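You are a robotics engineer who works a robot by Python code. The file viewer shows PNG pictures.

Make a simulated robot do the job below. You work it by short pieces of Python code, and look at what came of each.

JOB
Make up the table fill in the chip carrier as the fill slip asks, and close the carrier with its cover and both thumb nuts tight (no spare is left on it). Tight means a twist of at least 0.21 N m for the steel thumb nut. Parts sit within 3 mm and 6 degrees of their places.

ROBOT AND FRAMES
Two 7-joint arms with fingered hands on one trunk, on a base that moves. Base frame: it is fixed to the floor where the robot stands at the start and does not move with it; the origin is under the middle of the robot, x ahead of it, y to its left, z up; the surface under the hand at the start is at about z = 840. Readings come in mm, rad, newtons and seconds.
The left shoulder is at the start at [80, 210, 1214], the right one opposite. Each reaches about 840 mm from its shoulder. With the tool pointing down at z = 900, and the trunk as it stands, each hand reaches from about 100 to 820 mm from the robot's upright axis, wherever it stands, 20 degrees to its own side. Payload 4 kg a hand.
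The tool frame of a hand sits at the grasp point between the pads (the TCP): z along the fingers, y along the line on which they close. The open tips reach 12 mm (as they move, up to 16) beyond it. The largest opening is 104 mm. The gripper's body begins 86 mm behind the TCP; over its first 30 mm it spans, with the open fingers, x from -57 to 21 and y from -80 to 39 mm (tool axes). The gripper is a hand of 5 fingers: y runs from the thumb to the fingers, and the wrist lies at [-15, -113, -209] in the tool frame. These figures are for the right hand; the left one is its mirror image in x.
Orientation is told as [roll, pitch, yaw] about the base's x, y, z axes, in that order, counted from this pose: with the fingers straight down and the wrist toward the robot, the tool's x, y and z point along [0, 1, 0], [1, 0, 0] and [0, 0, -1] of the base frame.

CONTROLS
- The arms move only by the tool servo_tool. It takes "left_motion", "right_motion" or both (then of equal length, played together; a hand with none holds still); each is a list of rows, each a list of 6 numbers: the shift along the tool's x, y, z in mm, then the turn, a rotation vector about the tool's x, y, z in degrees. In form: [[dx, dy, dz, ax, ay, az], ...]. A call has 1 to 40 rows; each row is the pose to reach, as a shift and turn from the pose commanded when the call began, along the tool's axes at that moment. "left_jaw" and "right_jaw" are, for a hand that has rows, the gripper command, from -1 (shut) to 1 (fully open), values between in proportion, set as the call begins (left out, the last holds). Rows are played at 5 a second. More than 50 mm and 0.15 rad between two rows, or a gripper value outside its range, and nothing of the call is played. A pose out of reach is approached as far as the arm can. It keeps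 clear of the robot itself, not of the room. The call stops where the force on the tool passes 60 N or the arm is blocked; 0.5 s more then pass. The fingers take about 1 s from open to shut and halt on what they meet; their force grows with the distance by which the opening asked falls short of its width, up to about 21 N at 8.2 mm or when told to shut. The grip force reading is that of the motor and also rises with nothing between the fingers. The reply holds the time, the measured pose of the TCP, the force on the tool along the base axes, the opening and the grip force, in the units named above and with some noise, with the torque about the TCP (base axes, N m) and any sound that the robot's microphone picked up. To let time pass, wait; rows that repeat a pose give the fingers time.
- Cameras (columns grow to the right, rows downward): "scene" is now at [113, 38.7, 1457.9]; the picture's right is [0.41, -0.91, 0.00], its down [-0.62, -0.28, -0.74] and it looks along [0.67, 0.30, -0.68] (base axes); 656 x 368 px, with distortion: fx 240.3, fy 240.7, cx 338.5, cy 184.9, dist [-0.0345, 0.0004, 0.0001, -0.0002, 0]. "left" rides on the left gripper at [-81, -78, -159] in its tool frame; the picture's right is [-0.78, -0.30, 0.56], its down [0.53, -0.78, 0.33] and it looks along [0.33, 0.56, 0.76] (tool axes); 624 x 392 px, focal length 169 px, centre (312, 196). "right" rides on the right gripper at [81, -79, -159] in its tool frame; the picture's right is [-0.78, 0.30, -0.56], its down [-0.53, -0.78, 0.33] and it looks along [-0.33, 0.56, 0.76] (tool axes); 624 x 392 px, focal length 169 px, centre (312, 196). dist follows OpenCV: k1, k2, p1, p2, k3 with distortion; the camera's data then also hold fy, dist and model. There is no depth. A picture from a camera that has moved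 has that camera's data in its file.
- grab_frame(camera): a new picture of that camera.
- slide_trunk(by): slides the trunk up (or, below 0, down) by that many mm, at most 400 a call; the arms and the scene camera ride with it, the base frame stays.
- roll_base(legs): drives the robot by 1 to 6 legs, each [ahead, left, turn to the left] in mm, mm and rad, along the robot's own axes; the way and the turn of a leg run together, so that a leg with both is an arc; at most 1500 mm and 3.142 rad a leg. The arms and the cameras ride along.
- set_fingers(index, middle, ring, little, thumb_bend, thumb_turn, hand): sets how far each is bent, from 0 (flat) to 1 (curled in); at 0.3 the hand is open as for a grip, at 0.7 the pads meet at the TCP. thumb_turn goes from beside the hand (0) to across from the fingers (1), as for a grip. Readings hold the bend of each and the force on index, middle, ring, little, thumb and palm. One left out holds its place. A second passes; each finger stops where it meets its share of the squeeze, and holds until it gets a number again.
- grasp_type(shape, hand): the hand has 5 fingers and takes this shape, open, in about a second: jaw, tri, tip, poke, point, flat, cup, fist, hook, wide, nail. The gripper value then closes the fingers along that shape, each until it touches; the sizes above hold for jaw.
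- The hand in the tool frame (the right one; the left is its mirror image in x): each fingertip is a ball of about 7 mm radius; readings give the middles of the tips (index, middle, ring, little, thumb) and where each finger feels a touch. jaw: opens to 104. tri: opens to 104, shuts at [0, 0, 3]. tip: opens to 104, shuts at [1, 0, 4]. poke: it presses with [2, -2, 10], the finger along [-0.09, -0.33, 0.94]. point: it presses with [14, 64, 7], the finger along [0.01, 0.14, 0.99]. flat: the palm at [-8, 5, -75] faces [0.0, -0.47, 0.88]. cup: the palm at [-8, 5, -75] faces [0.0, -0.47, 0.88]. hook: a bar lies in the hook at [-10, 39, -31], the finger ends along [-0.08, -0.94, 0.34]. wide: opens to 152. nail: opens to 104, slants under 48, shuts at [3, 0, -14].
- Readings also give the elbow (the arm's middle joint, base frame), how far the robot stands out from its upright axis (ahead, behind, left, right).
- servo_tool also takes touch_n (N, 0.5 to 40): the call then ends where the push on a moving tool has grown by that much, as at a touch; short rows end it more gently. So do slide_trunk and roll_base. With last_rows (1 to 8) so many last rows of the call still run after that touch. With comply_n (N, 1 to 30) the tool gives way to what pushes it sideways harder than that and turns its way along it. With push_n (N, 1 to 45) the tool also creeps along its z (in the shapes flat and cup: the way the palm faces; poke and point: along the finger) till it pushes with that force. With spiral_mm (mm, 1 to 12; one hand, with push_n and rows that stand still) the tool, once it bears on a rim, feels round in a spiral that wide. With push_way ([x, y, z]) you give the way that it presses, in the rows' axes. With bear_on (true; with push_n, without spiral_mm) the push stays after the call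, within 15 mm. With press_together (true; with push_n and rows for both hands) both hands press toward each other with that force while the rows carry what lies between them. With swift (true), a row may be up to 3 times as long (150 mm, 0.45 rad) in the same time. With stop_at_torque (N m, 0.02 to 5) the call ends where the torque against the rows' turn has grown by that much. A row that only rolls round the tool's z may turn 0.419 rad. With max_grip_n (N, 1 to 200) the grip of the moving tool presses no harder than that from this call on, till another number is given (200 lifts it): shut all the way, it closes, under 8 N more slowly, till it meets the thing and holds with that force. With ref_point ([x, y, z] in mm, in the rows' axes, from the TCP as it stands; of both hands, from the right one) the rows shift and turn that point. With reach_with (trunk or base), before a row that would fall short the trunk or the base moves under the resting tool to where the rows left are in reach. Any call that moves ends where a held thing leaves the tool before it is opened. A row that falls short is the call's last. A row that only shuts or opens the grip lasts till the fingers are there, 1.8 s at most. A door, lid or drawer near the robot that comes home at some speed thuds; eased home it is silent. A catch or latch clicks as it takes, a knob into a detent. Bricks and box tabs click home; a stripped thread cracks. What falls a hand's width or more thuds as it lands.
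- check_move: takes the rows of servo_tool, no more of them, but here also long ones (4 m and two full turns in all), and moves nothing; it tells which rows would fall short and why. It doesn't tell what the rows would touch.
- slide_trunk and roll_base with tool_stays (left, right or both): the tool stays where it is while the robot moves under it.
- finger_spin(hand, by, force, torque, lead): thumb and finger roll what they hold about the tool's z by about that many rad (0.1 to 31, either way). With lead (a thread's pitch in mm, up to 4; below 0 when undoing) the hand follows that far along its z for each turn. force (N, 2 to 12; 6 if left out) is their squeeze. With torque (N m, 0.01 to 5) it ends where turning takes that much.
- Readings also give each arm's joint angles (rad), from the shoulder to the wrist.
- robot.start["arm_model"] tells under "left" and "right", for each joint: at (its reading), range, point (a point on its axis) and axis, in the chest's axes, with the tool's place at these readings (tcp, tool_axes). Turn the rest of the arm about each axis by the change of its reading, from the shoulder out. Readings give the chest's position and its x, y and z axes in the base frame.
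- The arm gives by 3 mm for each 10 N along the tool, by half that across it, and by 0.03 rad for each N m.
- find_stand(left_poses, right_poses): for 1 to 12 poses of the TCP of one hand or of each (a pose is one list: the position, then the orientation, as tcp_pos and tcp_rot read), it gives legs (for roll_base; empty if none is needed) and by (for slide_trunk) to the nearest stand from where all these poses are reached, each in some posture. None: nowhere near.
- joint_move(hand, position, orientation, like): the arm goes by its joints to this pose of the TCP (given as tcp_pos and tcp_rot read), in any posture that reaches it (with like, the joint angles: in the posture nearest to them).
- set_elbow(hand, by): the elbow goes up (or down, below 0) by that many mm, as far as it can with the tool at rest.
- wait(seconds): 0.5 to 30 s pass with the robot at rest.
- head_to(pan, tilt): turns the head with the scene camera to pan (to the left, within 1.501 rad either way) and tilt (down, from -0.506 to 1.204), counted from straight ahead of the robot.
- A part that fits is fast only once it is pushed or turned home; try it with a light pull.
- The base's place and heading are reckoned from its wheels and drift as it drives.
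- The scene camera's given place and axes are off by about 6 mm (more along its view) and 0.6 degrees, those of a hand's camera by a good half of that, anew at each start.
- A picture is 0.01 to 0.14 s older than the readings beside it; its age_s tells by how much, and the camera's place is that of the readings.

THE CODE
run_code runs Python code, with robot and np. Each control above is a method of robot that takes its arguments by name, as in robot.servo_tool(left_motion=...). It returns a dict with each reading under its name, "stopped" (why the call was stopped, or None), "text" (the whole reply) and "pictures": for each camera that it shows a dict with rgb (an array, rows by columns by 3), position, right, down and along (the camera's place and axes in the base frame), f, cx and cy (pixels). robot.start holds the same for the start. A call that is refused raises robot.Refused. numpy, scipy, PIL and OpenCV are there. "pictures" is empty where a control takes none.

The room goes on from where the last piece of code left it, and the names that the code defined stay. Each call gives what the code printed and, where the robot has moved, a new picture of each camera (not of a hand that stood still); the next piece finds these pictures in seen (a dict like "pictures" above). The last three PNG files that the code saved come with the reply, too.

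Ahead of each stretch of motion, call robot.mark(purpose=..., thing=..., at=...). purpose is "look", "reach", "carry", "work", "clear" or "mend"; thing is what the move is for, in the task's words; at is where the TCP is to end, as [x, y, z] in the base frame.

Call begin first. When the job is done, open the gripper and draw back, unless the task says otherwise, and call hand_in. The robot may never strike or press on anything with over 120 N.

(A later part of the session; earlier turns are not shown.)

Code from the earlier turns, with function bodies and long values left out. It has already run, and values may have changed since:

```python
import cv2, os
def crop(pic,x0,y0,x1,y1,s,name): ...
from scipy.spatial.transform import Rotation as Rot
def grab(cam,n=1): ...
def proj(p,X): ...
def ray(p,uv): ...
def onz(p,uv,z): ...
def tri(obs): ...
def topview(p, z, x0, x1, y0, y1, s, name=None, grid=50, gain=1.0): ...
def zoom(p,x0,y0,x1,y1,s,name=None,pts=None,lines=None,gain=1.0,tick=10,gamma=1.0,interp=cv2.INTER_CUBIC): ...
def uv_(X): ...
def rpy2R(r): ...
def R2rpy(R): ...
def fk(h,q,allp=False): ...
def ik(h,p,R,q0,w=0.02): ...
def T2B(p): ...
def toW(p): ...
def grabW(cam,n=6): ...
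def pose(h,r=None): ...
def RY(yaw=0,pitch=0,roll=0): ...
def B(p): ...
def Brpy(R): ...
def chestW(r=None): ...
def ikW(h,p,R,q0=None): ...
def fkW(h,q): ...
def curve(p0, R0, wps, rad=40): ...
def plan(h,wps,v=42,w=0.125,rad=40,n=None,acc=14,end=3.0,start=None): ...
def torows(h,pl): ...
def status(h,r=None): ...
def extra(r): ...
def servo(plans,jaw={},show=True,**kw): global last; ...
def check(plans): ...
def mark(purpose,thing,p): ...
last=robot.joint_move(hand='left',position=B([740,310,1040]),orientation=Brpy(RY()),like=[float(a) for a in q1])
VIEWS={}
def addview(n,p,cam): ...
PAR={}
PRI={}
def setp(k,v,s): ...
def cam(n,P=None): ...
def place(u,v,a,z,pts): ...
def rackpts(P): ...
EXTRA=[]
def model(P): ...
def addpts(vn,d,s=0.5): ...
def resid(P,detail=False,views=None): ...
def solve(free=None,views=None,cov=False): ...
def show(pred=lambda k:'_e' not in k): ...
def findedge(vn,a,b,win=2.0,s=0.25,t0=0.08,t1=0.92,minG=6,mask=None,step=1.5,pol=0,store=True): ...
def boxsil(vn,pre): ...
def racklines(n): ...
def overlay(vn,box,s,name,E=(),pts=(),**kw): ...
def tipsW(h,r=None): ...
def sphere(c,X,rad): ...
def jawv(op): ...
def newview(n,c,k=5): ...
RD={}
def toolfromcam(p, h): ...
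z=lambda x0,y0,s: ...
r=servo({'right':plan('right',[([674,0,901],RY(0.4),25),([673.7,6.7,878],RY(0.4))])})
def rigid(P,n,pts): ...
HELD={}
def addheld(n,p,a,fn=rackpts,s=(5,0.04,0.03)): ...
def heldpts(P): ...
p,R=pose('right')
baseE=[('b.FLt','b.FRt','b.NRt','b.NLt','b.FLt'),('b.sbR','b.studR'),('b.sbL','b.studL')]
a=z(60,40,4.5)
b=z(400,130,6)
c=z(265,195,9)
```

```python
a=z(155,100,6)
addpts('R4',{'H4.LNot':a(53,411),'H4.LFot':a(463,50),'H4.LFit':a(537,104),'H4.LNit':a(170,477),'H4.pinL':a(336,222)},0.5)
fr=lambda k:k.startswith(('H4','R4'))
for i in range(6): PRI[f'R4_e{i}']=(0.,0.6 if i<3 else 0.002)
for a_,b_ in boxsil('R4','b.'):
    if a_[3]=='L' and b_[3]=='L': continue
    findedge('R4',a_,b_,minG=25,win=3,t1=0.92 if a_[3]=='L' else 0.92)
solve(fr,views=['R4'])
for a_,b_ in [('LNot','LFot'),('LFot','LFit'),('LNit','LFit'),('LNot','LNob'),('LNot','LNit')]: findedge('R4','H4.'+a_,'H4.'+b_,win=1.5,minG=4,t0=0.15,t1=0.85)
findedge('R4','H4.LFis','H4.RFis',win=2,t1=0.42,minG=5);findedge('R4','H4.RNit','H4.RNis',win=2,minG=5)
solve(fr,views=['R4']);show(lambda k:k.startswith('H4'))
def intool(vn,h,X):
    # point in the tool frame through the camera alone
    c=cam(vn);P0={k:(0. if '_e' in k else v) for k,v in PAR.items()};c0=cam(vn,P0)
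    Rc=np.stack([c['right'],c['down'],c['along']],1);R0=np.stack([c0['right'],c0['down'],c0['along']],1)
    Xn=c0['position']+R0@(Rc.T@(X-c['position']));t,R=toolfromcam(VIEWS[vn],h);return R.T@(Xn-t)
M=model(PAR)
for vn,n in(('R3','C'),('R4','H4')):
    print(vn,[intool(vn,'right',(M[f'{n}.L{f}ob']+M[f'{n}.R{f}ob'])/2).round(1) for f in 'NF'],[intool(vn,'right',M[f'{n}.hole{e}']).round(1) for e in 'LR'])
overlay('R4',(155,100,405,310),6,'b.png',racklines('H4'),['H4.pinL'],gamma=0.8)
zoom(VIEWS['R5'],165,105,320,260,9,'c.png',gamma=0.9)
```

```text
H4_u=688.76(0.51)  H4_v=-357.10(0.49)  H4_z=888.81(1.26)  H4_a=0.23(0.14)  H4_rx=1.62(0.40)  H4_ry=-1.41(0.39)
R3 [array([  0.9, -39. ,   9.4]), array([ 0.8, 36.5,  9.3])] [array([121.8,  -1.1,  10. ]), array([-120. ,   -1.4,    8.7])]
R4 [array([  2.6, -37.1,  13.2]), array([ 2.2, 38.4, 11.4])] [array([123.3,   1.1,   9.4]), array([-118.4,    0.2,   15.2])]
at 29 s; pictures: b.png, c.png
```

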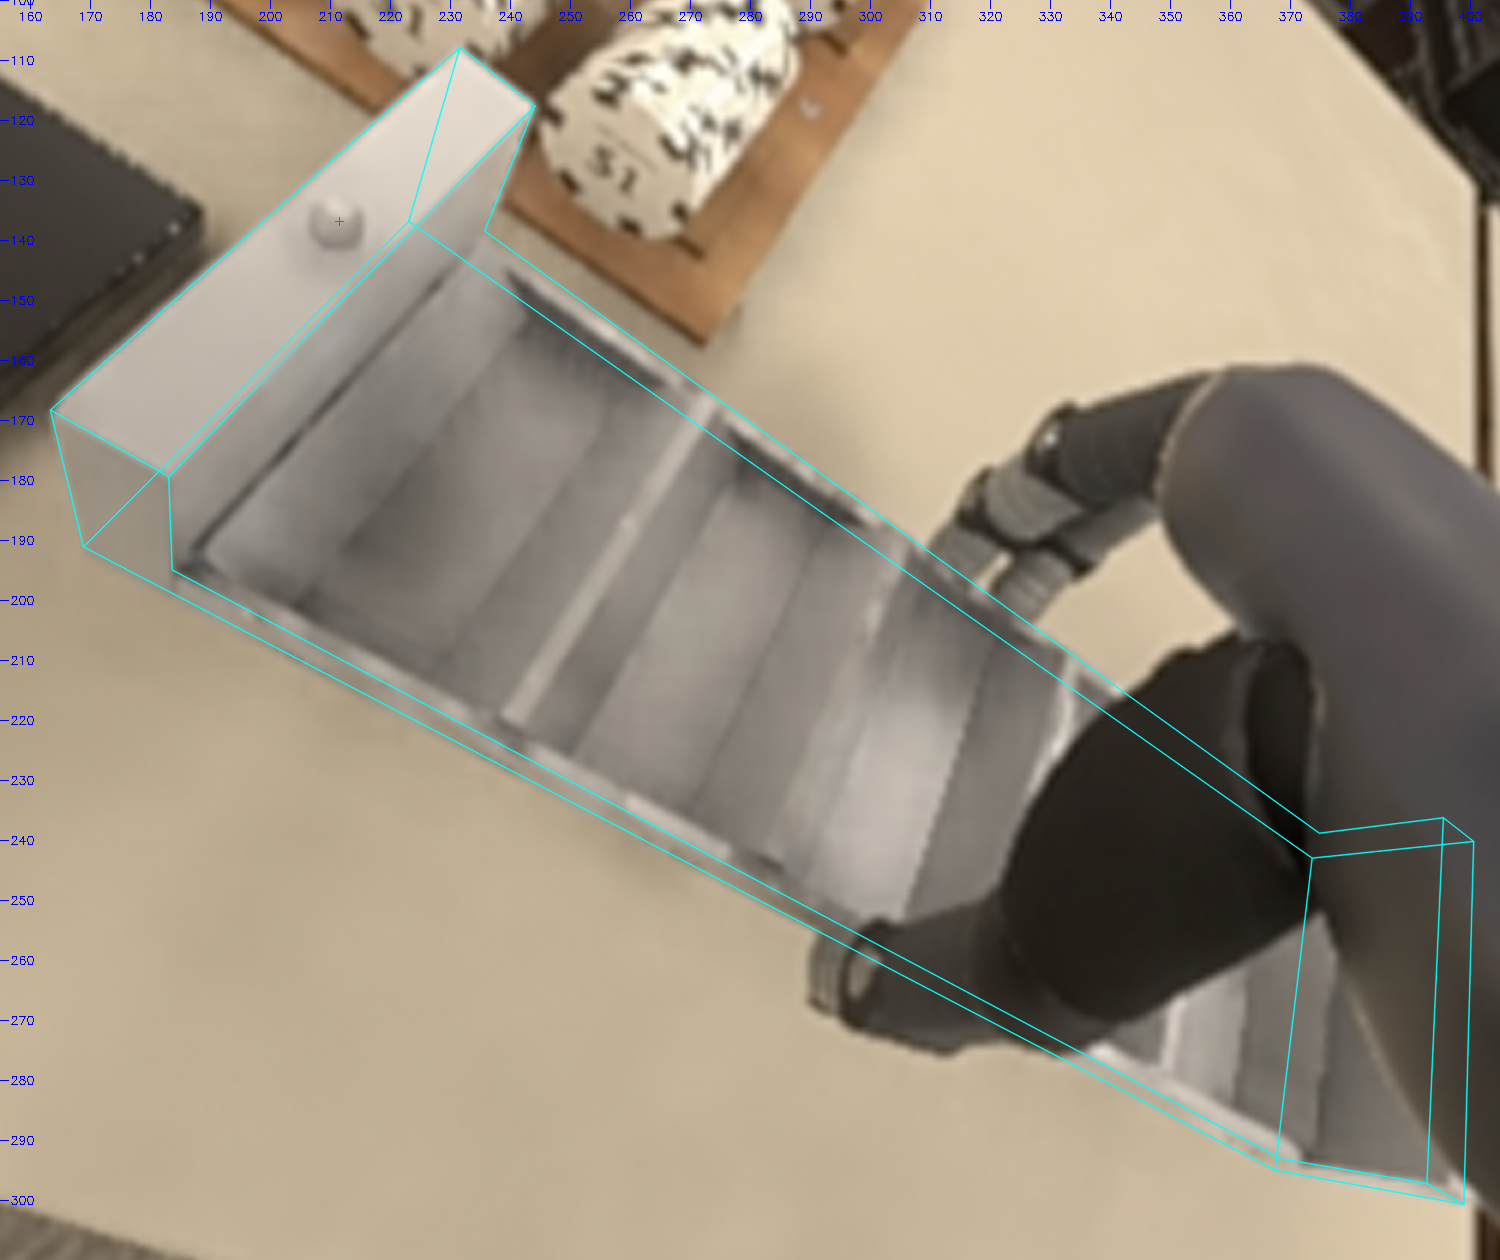

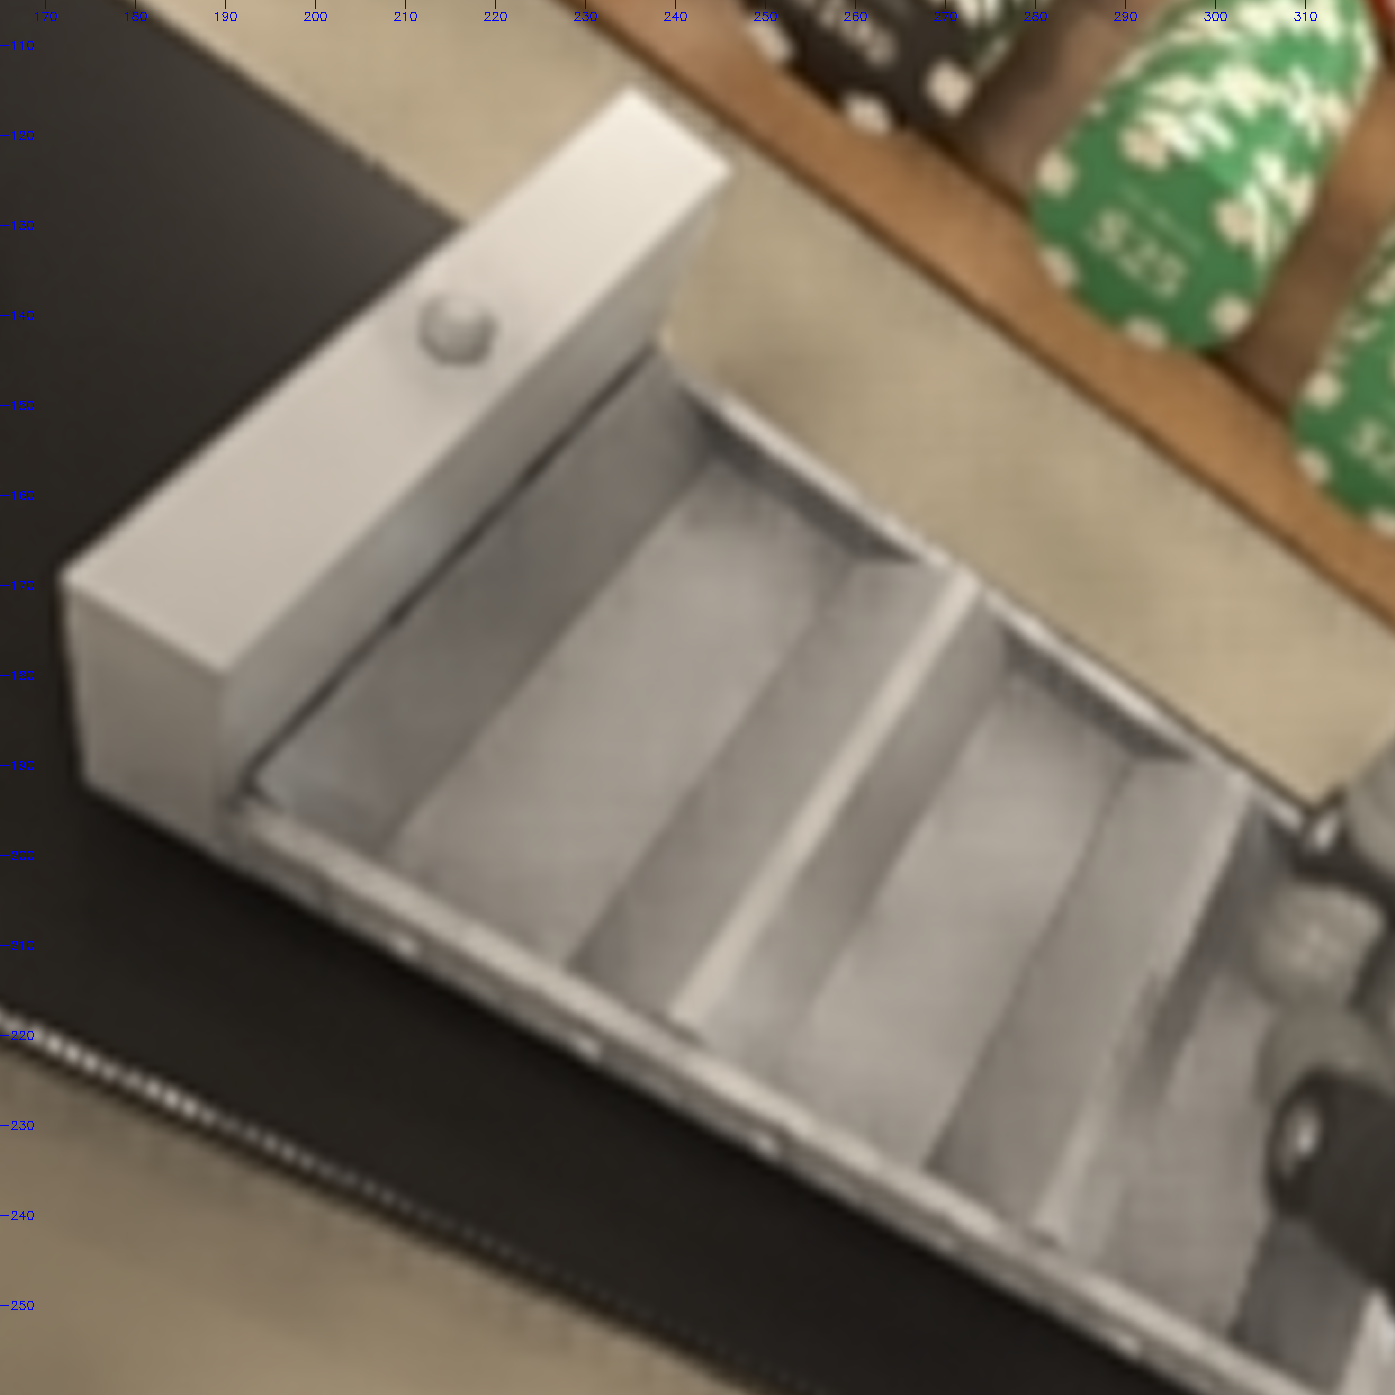

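```python
Rg=RY(0.35)
mark('mend','first chip rack',[663.5,70,866])
p,R=pose('right')
pl=plan('right',[([673,25,890],Rg,15),([675.5,70,888],Rg,15),([675.5,70,866],Rg)],v=14,acc=5)
r=servo({'right':pl},jaw={'right':jawv(91)})
print(r['right_fingertips'])
p,R=pose('right')
pl=[(np.array([u,70,866]),Rg) for u in np.arange(p[0]-2,662.4,-1.3)]
r=servo({'right':pl},touch_n=3.0)
print(r['right_fingertips'],r.get('right_touch'))
```

```text
t 30.7 rows 8 stopped None right joints allow a turn about the tool's z of: [1.047, -4.189]
  right p=[676.5  70.1 865.6] rpy=[ 0.11 -0.17  0.46] F=[0.7 0.  0. ] T=[-0.04  0.01  0.02] open=91.6 grip=0.0 ff=[0.0, 0.1, 0.0, 0.1, 0.0, 0.0] elbow=[ 398. -185.  992.] q=[-0.43  0.06 -0.53  1.73 -0.49 -1.4   0.95]
[[8.7, 53.1, 4.3], [-8.8, 51.7, 4.3], [-24.7, -6.8, -54.6], [-36.6, -7.6, -62.2], [-0.4, -54.0, 3.1]]
t 33.7 rows 10 stopped None right joints allow a turn about the tool's z of: [0.873, -4.363]
  right p=[661.9  67.9 865.2] rpy=[ 0.17 -0.11  0.57] F=[ 1.8  1.2 -0.2] T=[ 0.   -0.02  0.04] open=90.2 grip=0.1 ff=[0.8, 0.9, 0.0, 0.0, 0.1, 0.1] elbow=[ 389. -193.  993.] q=[-0.44  0.02 -0.54  1.76 -0.52 -1.4   0.97]
[[8.7, 53.1, 4.3], [-8.7, 53.0, 3.3], [-24.7, -6.8, -54.6], [-36.6, -7.6, -62.2], [-0.4, -54.0, 3.1]] [[8.7, 47.7, 1.5], [-8.2, 46.9, 3.7], None, None, None]
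at 34 s; pictures: scene, right
```

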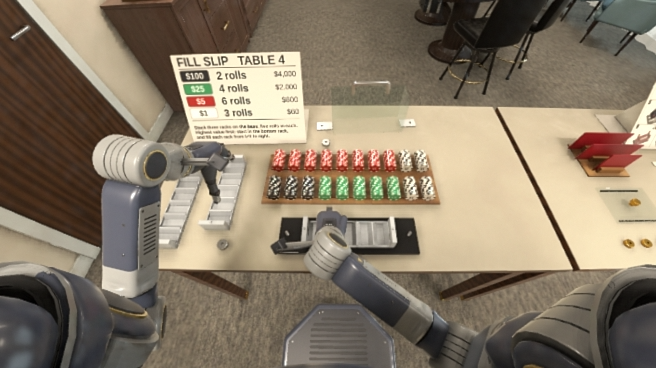

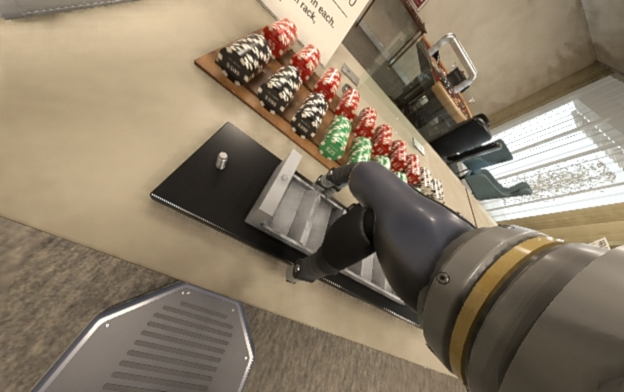

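```python
def newview(n,c,k=5):
    addview(n,grabW(c,k),c); RD[n]=last
    for i in range(6): PRI[f'{n}_e{i}']=(0.,0.8 if i<3 else 0.002)
    return n
newview('R6','right');newview('S6','scene');newview('L6','left')
addheld('H6',[673.56,7.14,854],np.radians(0.35))
overlay('R6',(140,110,410,330),5.5,'a.png',racklines('H6')+baseE,['H6.pinL'],gamma=0.7)
overlay('L6',(400,130,624,320),6,'b.png',racklines('H6')+baseE,['H6.pinL'],gamma=0.8)
overlay('S6',(265,195,435,270),9,'c.png',racklines('H6')+baseE,['H6.pinL','H6.pinR'],gamma=0.8)
```

```text
at 34 s; pictures: a.png, b.png, c.png
```

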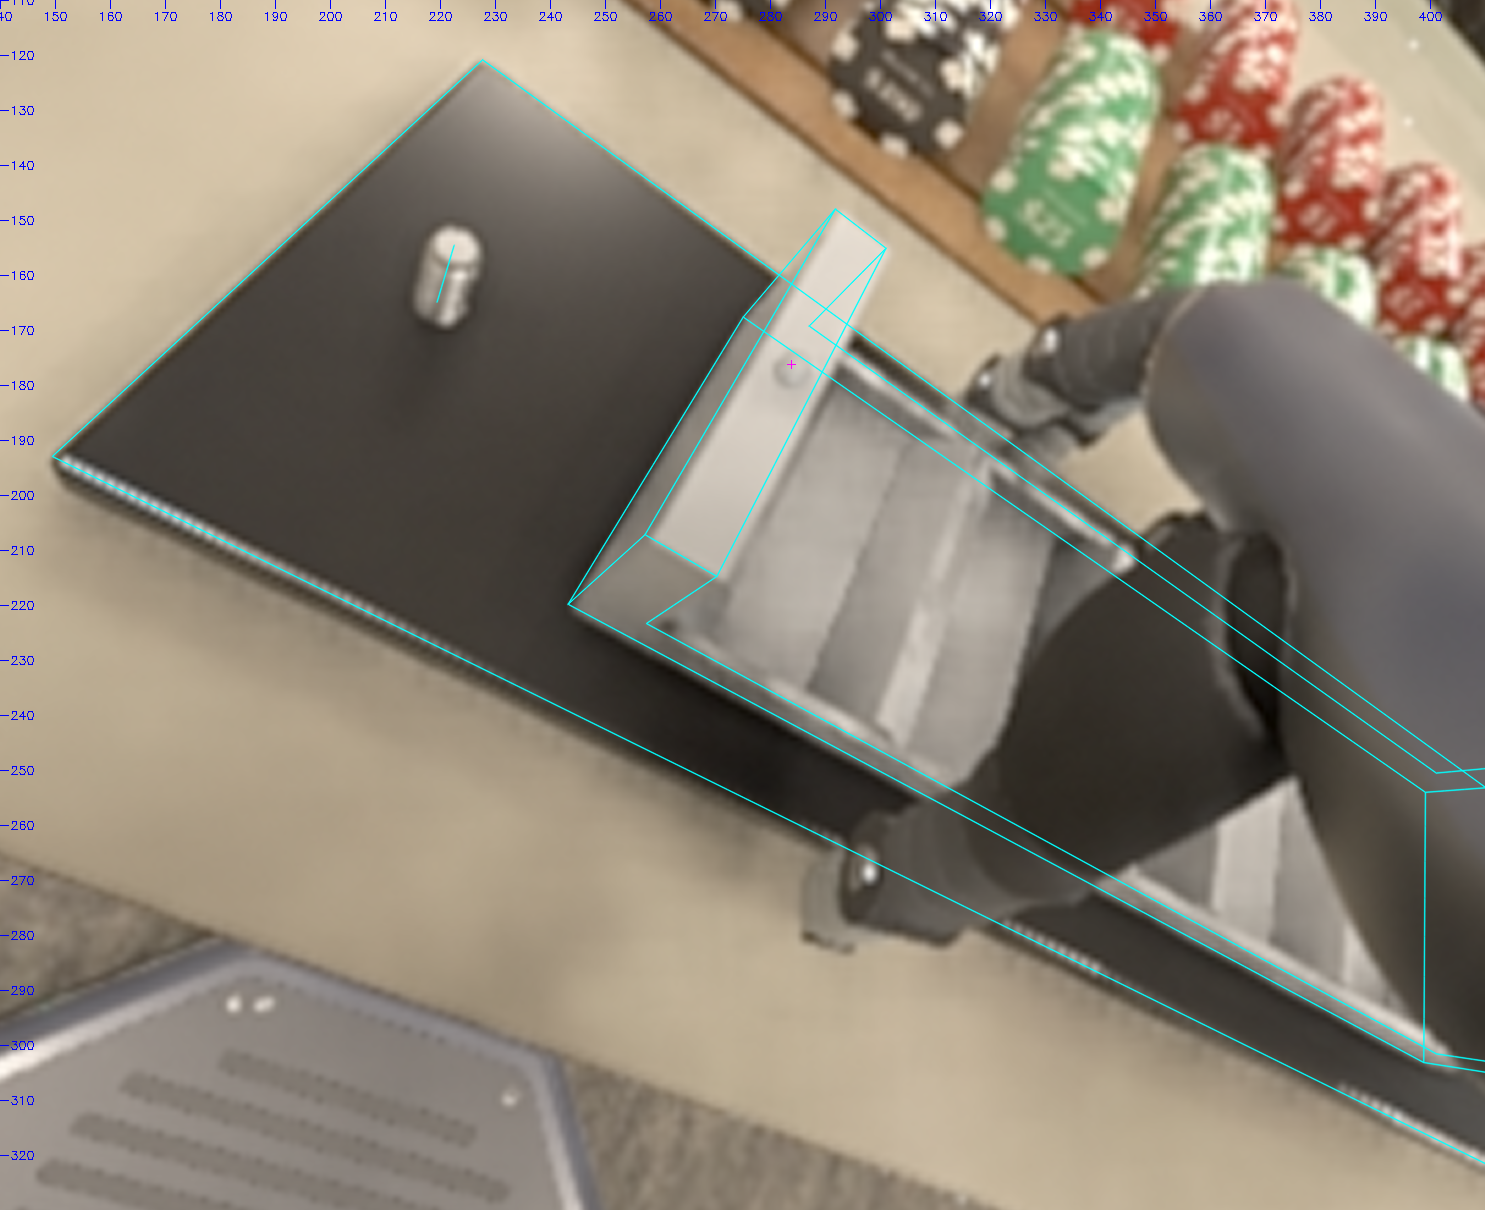

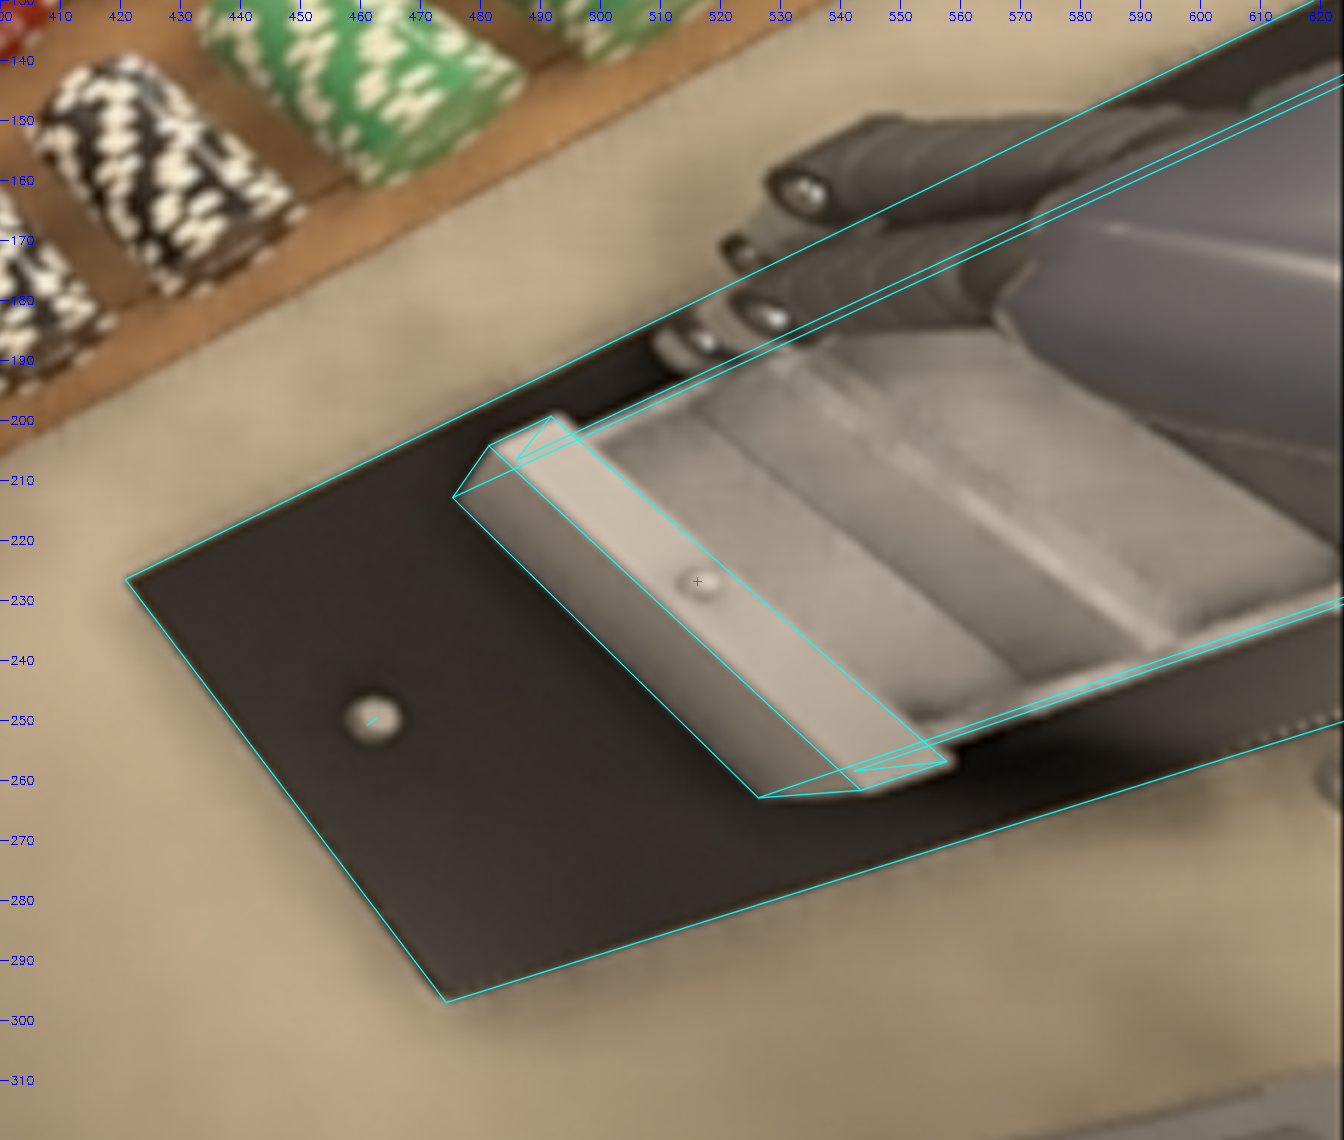

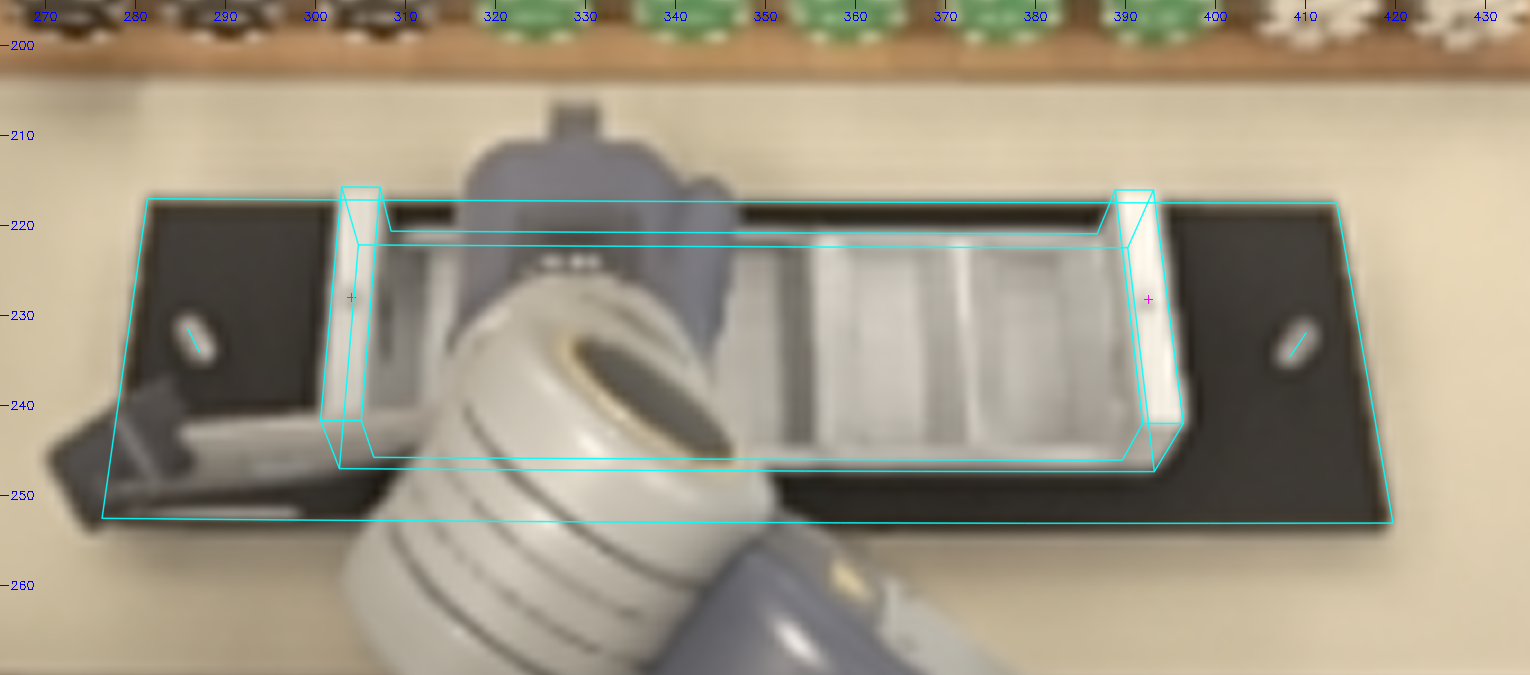

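```python
for vn in('R6','L6','S6'):
    for a_,b_ in boxsil(vn,'b.'):
        if vn=='S6':
            if a_[2]=='F' and b_[2]=='F': findedge(vn,a_,b_,minG=25,t0=0.02,t1=0.15)
            elif a_[3]=='R': findedge(vn,a_,b_,minG=25)
            elif a_[2]=='N': findedge(vn,a_,b_,minG=25,t0=0.6,t1=0.95)
            continue
        if vn=='R6' and a_[3]=='R': continue
        lng=a_[2]==b_[2]
        findedge(vn,a_,b_,minG=25,t1=0.2 if lng else 0.92,t0=0.02 if lng else 0.08)
for vn in ('R5','R6','L5','L6'):
    a_,b_=boxsil(vn,'t.')[1];findedge(vn,a_,b_,minG=15,s=0.35,t0=0.02,t1=0.25)
for a_,b_ in [('LNot','LFot'),('LFot','LFit'),('LNit','LFit'),('LNob','LFob'),('LNot','LNit')]: findedge('R6','H6.'+a_,'H6.'+b_,win=1.5,minG=4,t0=0.15,t1=0.85)
for a_,b_ in [('LNot','LFot'),('LNit','LFit'),('LNob','LFob'),('LNot','LNit'),('LNot','LNob'),('LFot','LFit')]: findedge('L6','H6.'+a_,'H6.'+b_,win=1.5,minG=4,t0=0.15,t1=0.85)
for a_,b_ in [('RNot','RFot'),('RNit','RFit')]: findedge('S6','H6.'+a_,'H6.'+b_,win=1.2,minG=4,t0=0.15,t1=0.85)
findedge('S6','H6.LFis','H6.RFis',win=1.2,minG=20,t0=0.55,t1=0.95);findedge('S6','H6.LNob','H6.RNob',win=1.2,minG=20,t0=0.6,t1=0.95)
solve();show(lambda k:k.startswith(('H6','b_','zt','r_','t_','pin','left_m','right_m')))
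G=dict(u0=826.,u1=936.,v=-2.5,a=0.0066,pitch=56.,z=867.,r=19.5,L=66.)
def rollc(row,i,G=G):
    x=G['u1' if row else 'u0'];y=(4.5-i)*G['pitch']
    return np.array([x-np.sin(G['a'])*y,G['v']+y+np.sin(G['a'])*(x-880),G['z']])
def rolllines(cn,C,a=0.0066,r=None,L=None):
    r=r or G['r'];L=L or G['L']
    ax=np.array([np.cos(a),np.sin(a),0]);sd=np.array([-np.sin(a),np.cos(a),0]);up=np.array([0,0,1.]);t=np.linspace(0,2*np.pi,25)[:,None]
    return [C+ax*s*L/2+r*(np.cos(t)*sd+np.sin(t)*up) for s in(-1,1)]
allr=lambda:[l for row in(0,1) for i in range(10) for l in rolllines(None,rollc(row,i))]
overlay('R5',(120,0,430,200),5,'a.png',allr())
overlay('L2',(330,0,624,230),5,'b.png',allr())
overlay('R1',(110,160,345,325),6,'c.png',allr())
```

```text
left_m0=5.78(0.72)  left_m1=-0.23(0.67)  left_m2=3.26(0.85)  left_m3=-0.01(0.12)  left_m4=-0.19(0.13)  left_m5=0.19(0.09)  right_m0=0.24(0.54)  right_m1=1.11(0.54)  right_m2=-4.28(0.77)  right_m3=-0.02(0.08)  right_m4=0.09(0.09)  right_m5=0.03(0.07)  zt=843.03(0.88)  b_u=673.37(0.56)  b_v=7.15(0.41)  b_a=0.36(0.06)  b_h=10.91(0.31)  b_l=199.28(0.21)  b_w=54.02(0.10)  pin=120.92(0.23)  pinh=3.46(0.43)  r_l=127.19(0.23)  r_w=37.78(0.09)  r_t=12.02(0.06)  r_h=44.25(0.36)  r_s=10.63(0.48)  t_u=879.38(14.15)  t_v=-2.05(0.61)  t_a=0.43(0.07)  t_l=283.03(0.53)  t_w=100.64(14.15)  t_h=4.42(2.21)  H6_u=674.04(0.66)  H6_v=6.76(0.47)  H6_z=854.69(1.09)  H6_a=0.76(0.15)  H6_rx=0.17(0.23)  H6_ry=-0.22(0.28)
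at 34 s; pictures: a.png, b.png, c.png
```

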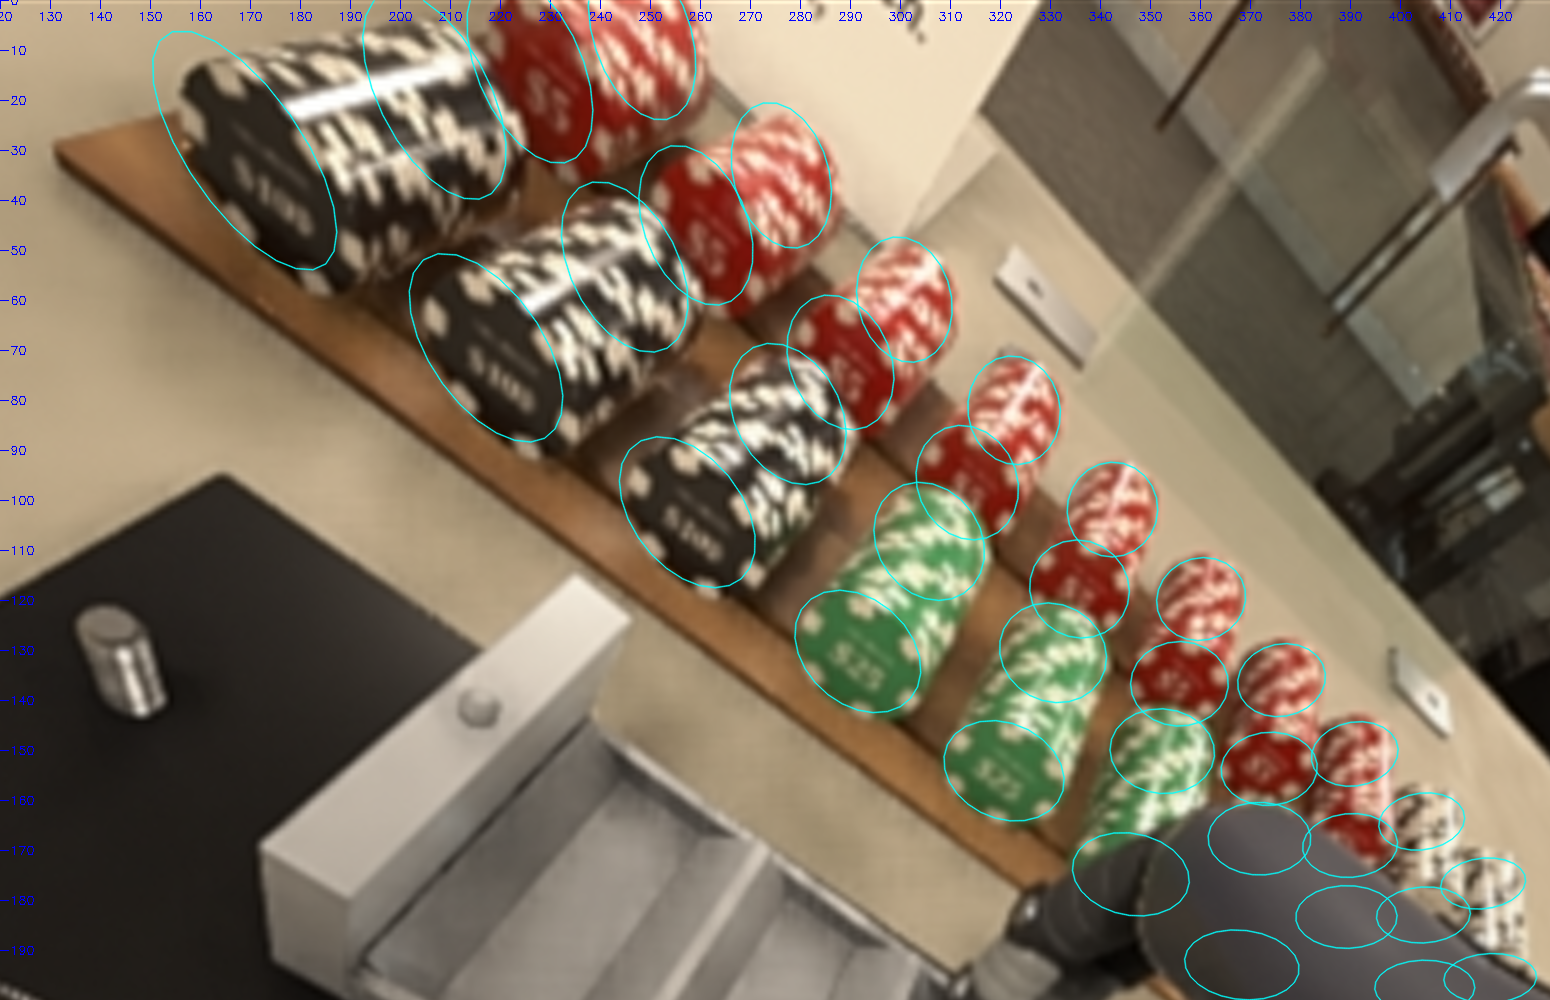

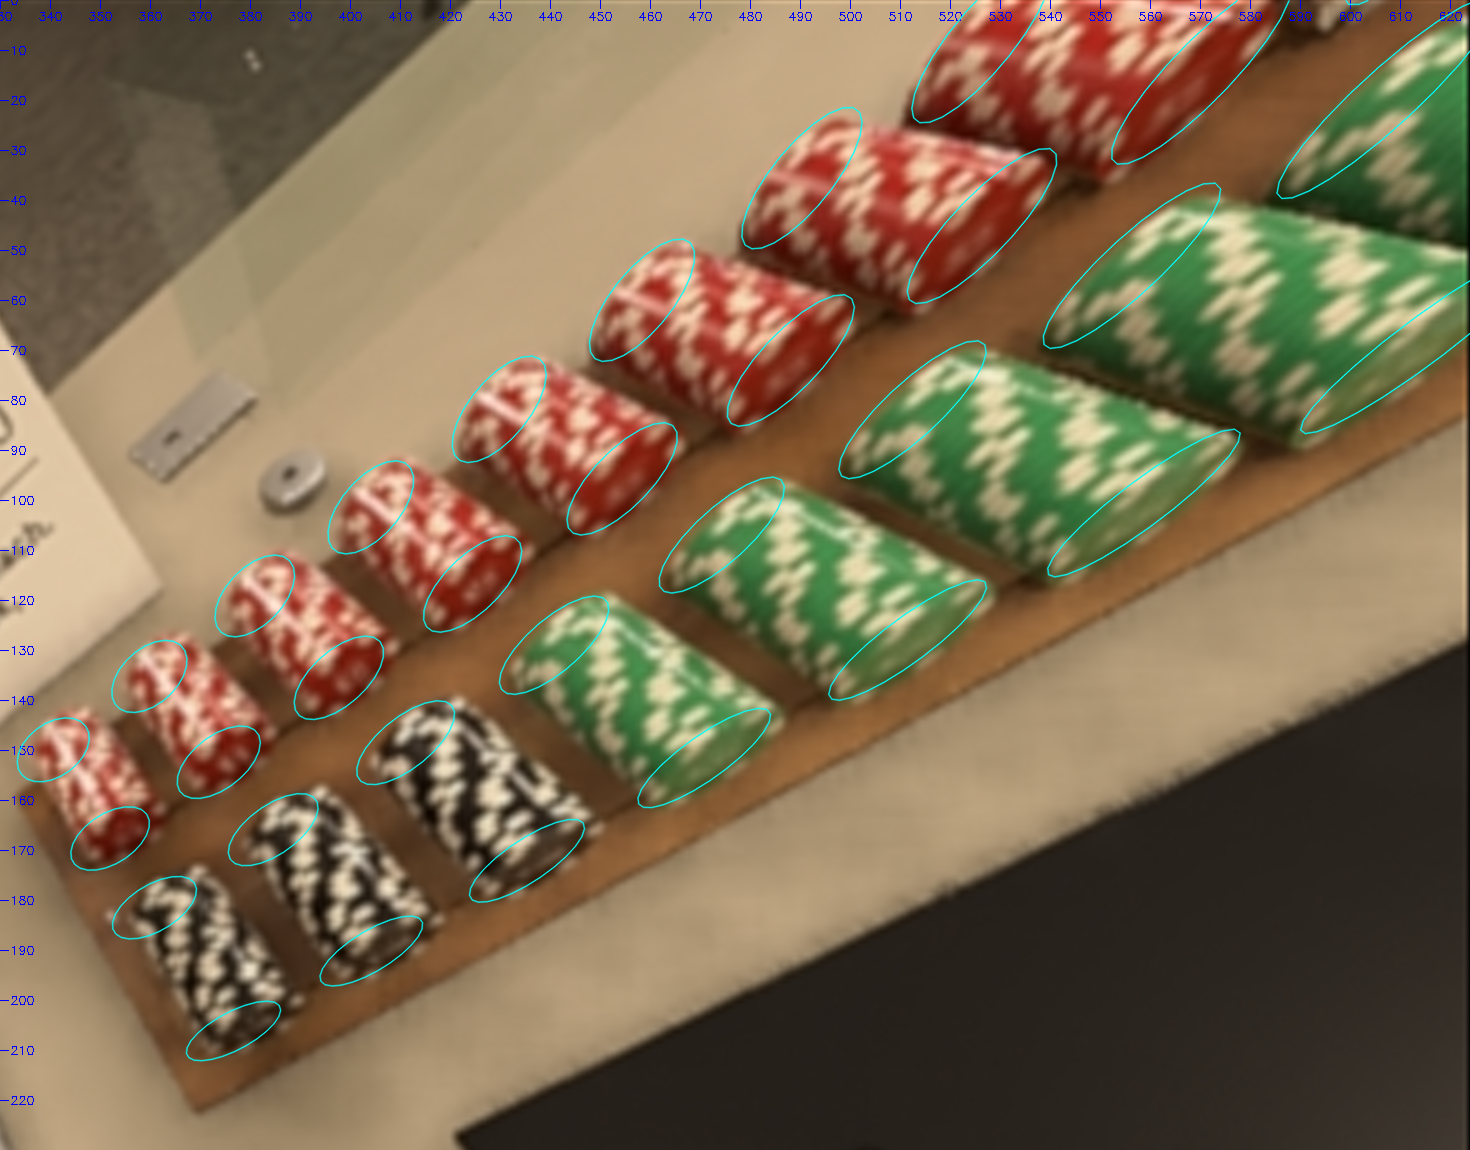

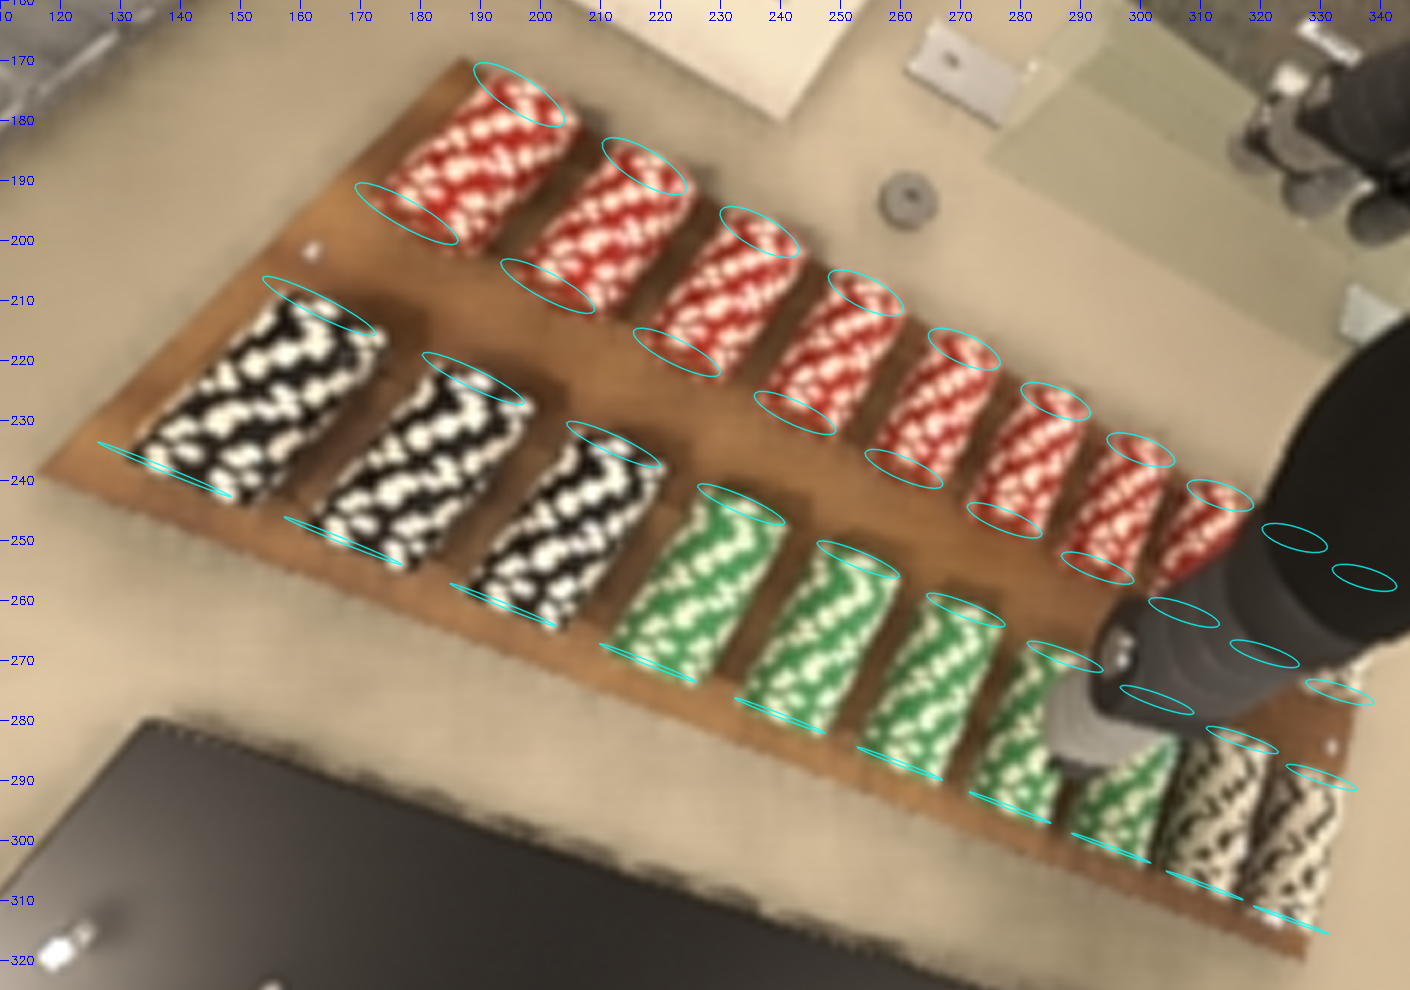

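```python
from scipy.optimize import minimize
def hullscore(c,im,C,a,r,L,d=0.7):
    q=proj(c,np.concatenate(rolllines(None,C,a,r,L)))
    H,W=im.shape[:2]
    if q[:,0].min()<2 or q[:,1].min()<2 or q[:,0].max()>W-3 or q[:,1].max()>H-3: return None
    h=cv2.convexHull(q.astype(np.float32))[:,0].astype(float);h=np.r_[h,h[:1]]
    s=np.r_[0,np.cumsum(np.linalg.norm(np.diff(h,axis=0),axis=1))];ss=np.linspace(0,s[-1],80,endpoint=False)
    p=np.stack([np.interp(ss,s,h[:,k]) for k in(0,1)],1);t=np.roll(p,-1,0)-np.roll(p,1,0);t/=np.linalg.norm(t,axis=1,keepdims=True);n=np.stack([-t[:,1],t[:,0]],1)
    X=np.stack([p+n*d,p-n*d]).astype(np.float32);v=cv2.remap(im,X[...,0],X[...,1],cv2.INTER_LINEAR)
    return np.minimum(np.linalg.norm(v[0]-v[1],axis=1),60).mean()
use={'R1':[(r_,i) for r_ in(0,1) for i in range(6)],'R2':[(0,7),(0,8),(0,9),(1,7),(1,8),(1,9),(0,6)],'R3':[(0,8),(0,9),(1,9)],'R5':[(0,1),(0,2),(0,3),(0,4),(1,1),(1,2),(1,3),(1,4)],'L1':[(r_,i) for r_ in(0,1) for i in range(7)],'L2':[(r_,i) for r_ in(0,1) for i in range(6)],'S2':[(r_,i) for r_ in(0,1) for i in range(10)]}
CC={n:cam(n) for n in use}
ks=['u0','u1','v','a','pitch','z','r','L'];sc=np.array([1,1,1,.003,.3,1,.5,1])
G.update(pitch=54.7,v=-3,u0=825.3,u1=935.3)
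for sig,d in((1.0,1.2),(0.3,0.7)):
    IM={n:cv2.GaussianBlur(CC[n]['f32'],(0,0),sig) for n in use};x0=np.array([G[k] for k in ks])
    def obj(x):
        g=dict(zip(ks,x0+x*sc));t=[hullscore(CC[n],IM[n],rollc(r_,i,g),g['a'],g['r'],g['L'],d) for n in use for r_,i in use[n]]
        return -np.mean([a for a in t if a is not None])
    s=minimize(obj,np.zeros(8),method='Nelder-Mead',options=dict(initial_simplex=np.r_[np.zeros((1,8)),np.eye(8)],xatol=0.03,fatol=0.003,maxfev=700))
    G.update(zip(ks,x0+s.x*sc));print({k:round(float(v),4) for k,v in G.items()},s.fun)
overlay('R5',(120,0,430,200),5,'a.png',allr())
overlay('L2',(330,0,624,230),5,'b.png',allr())
overlay('R2',(50,0,320,165),5,'c.png',allr())
```

```text
{'u0': 823.6809, 'u1': 933.1777, 'v': -2.2559, 'a': 0.0054, 'pitch': 53.9853, 'z': 869.4689, 'r': 18.3822, 'L': 66.6034} -43.131256103515625
{'u0': 824.0241, 'u1': 934.2913, 'v': -2.009, 'a': 0.0081, 'pitch': 53.6421, 'z': 869.3761, 'r': 18.0671, 'L': 66.1826} -41.30107498168945
at 34 s; pictures: a.png, b.png, c.png
```

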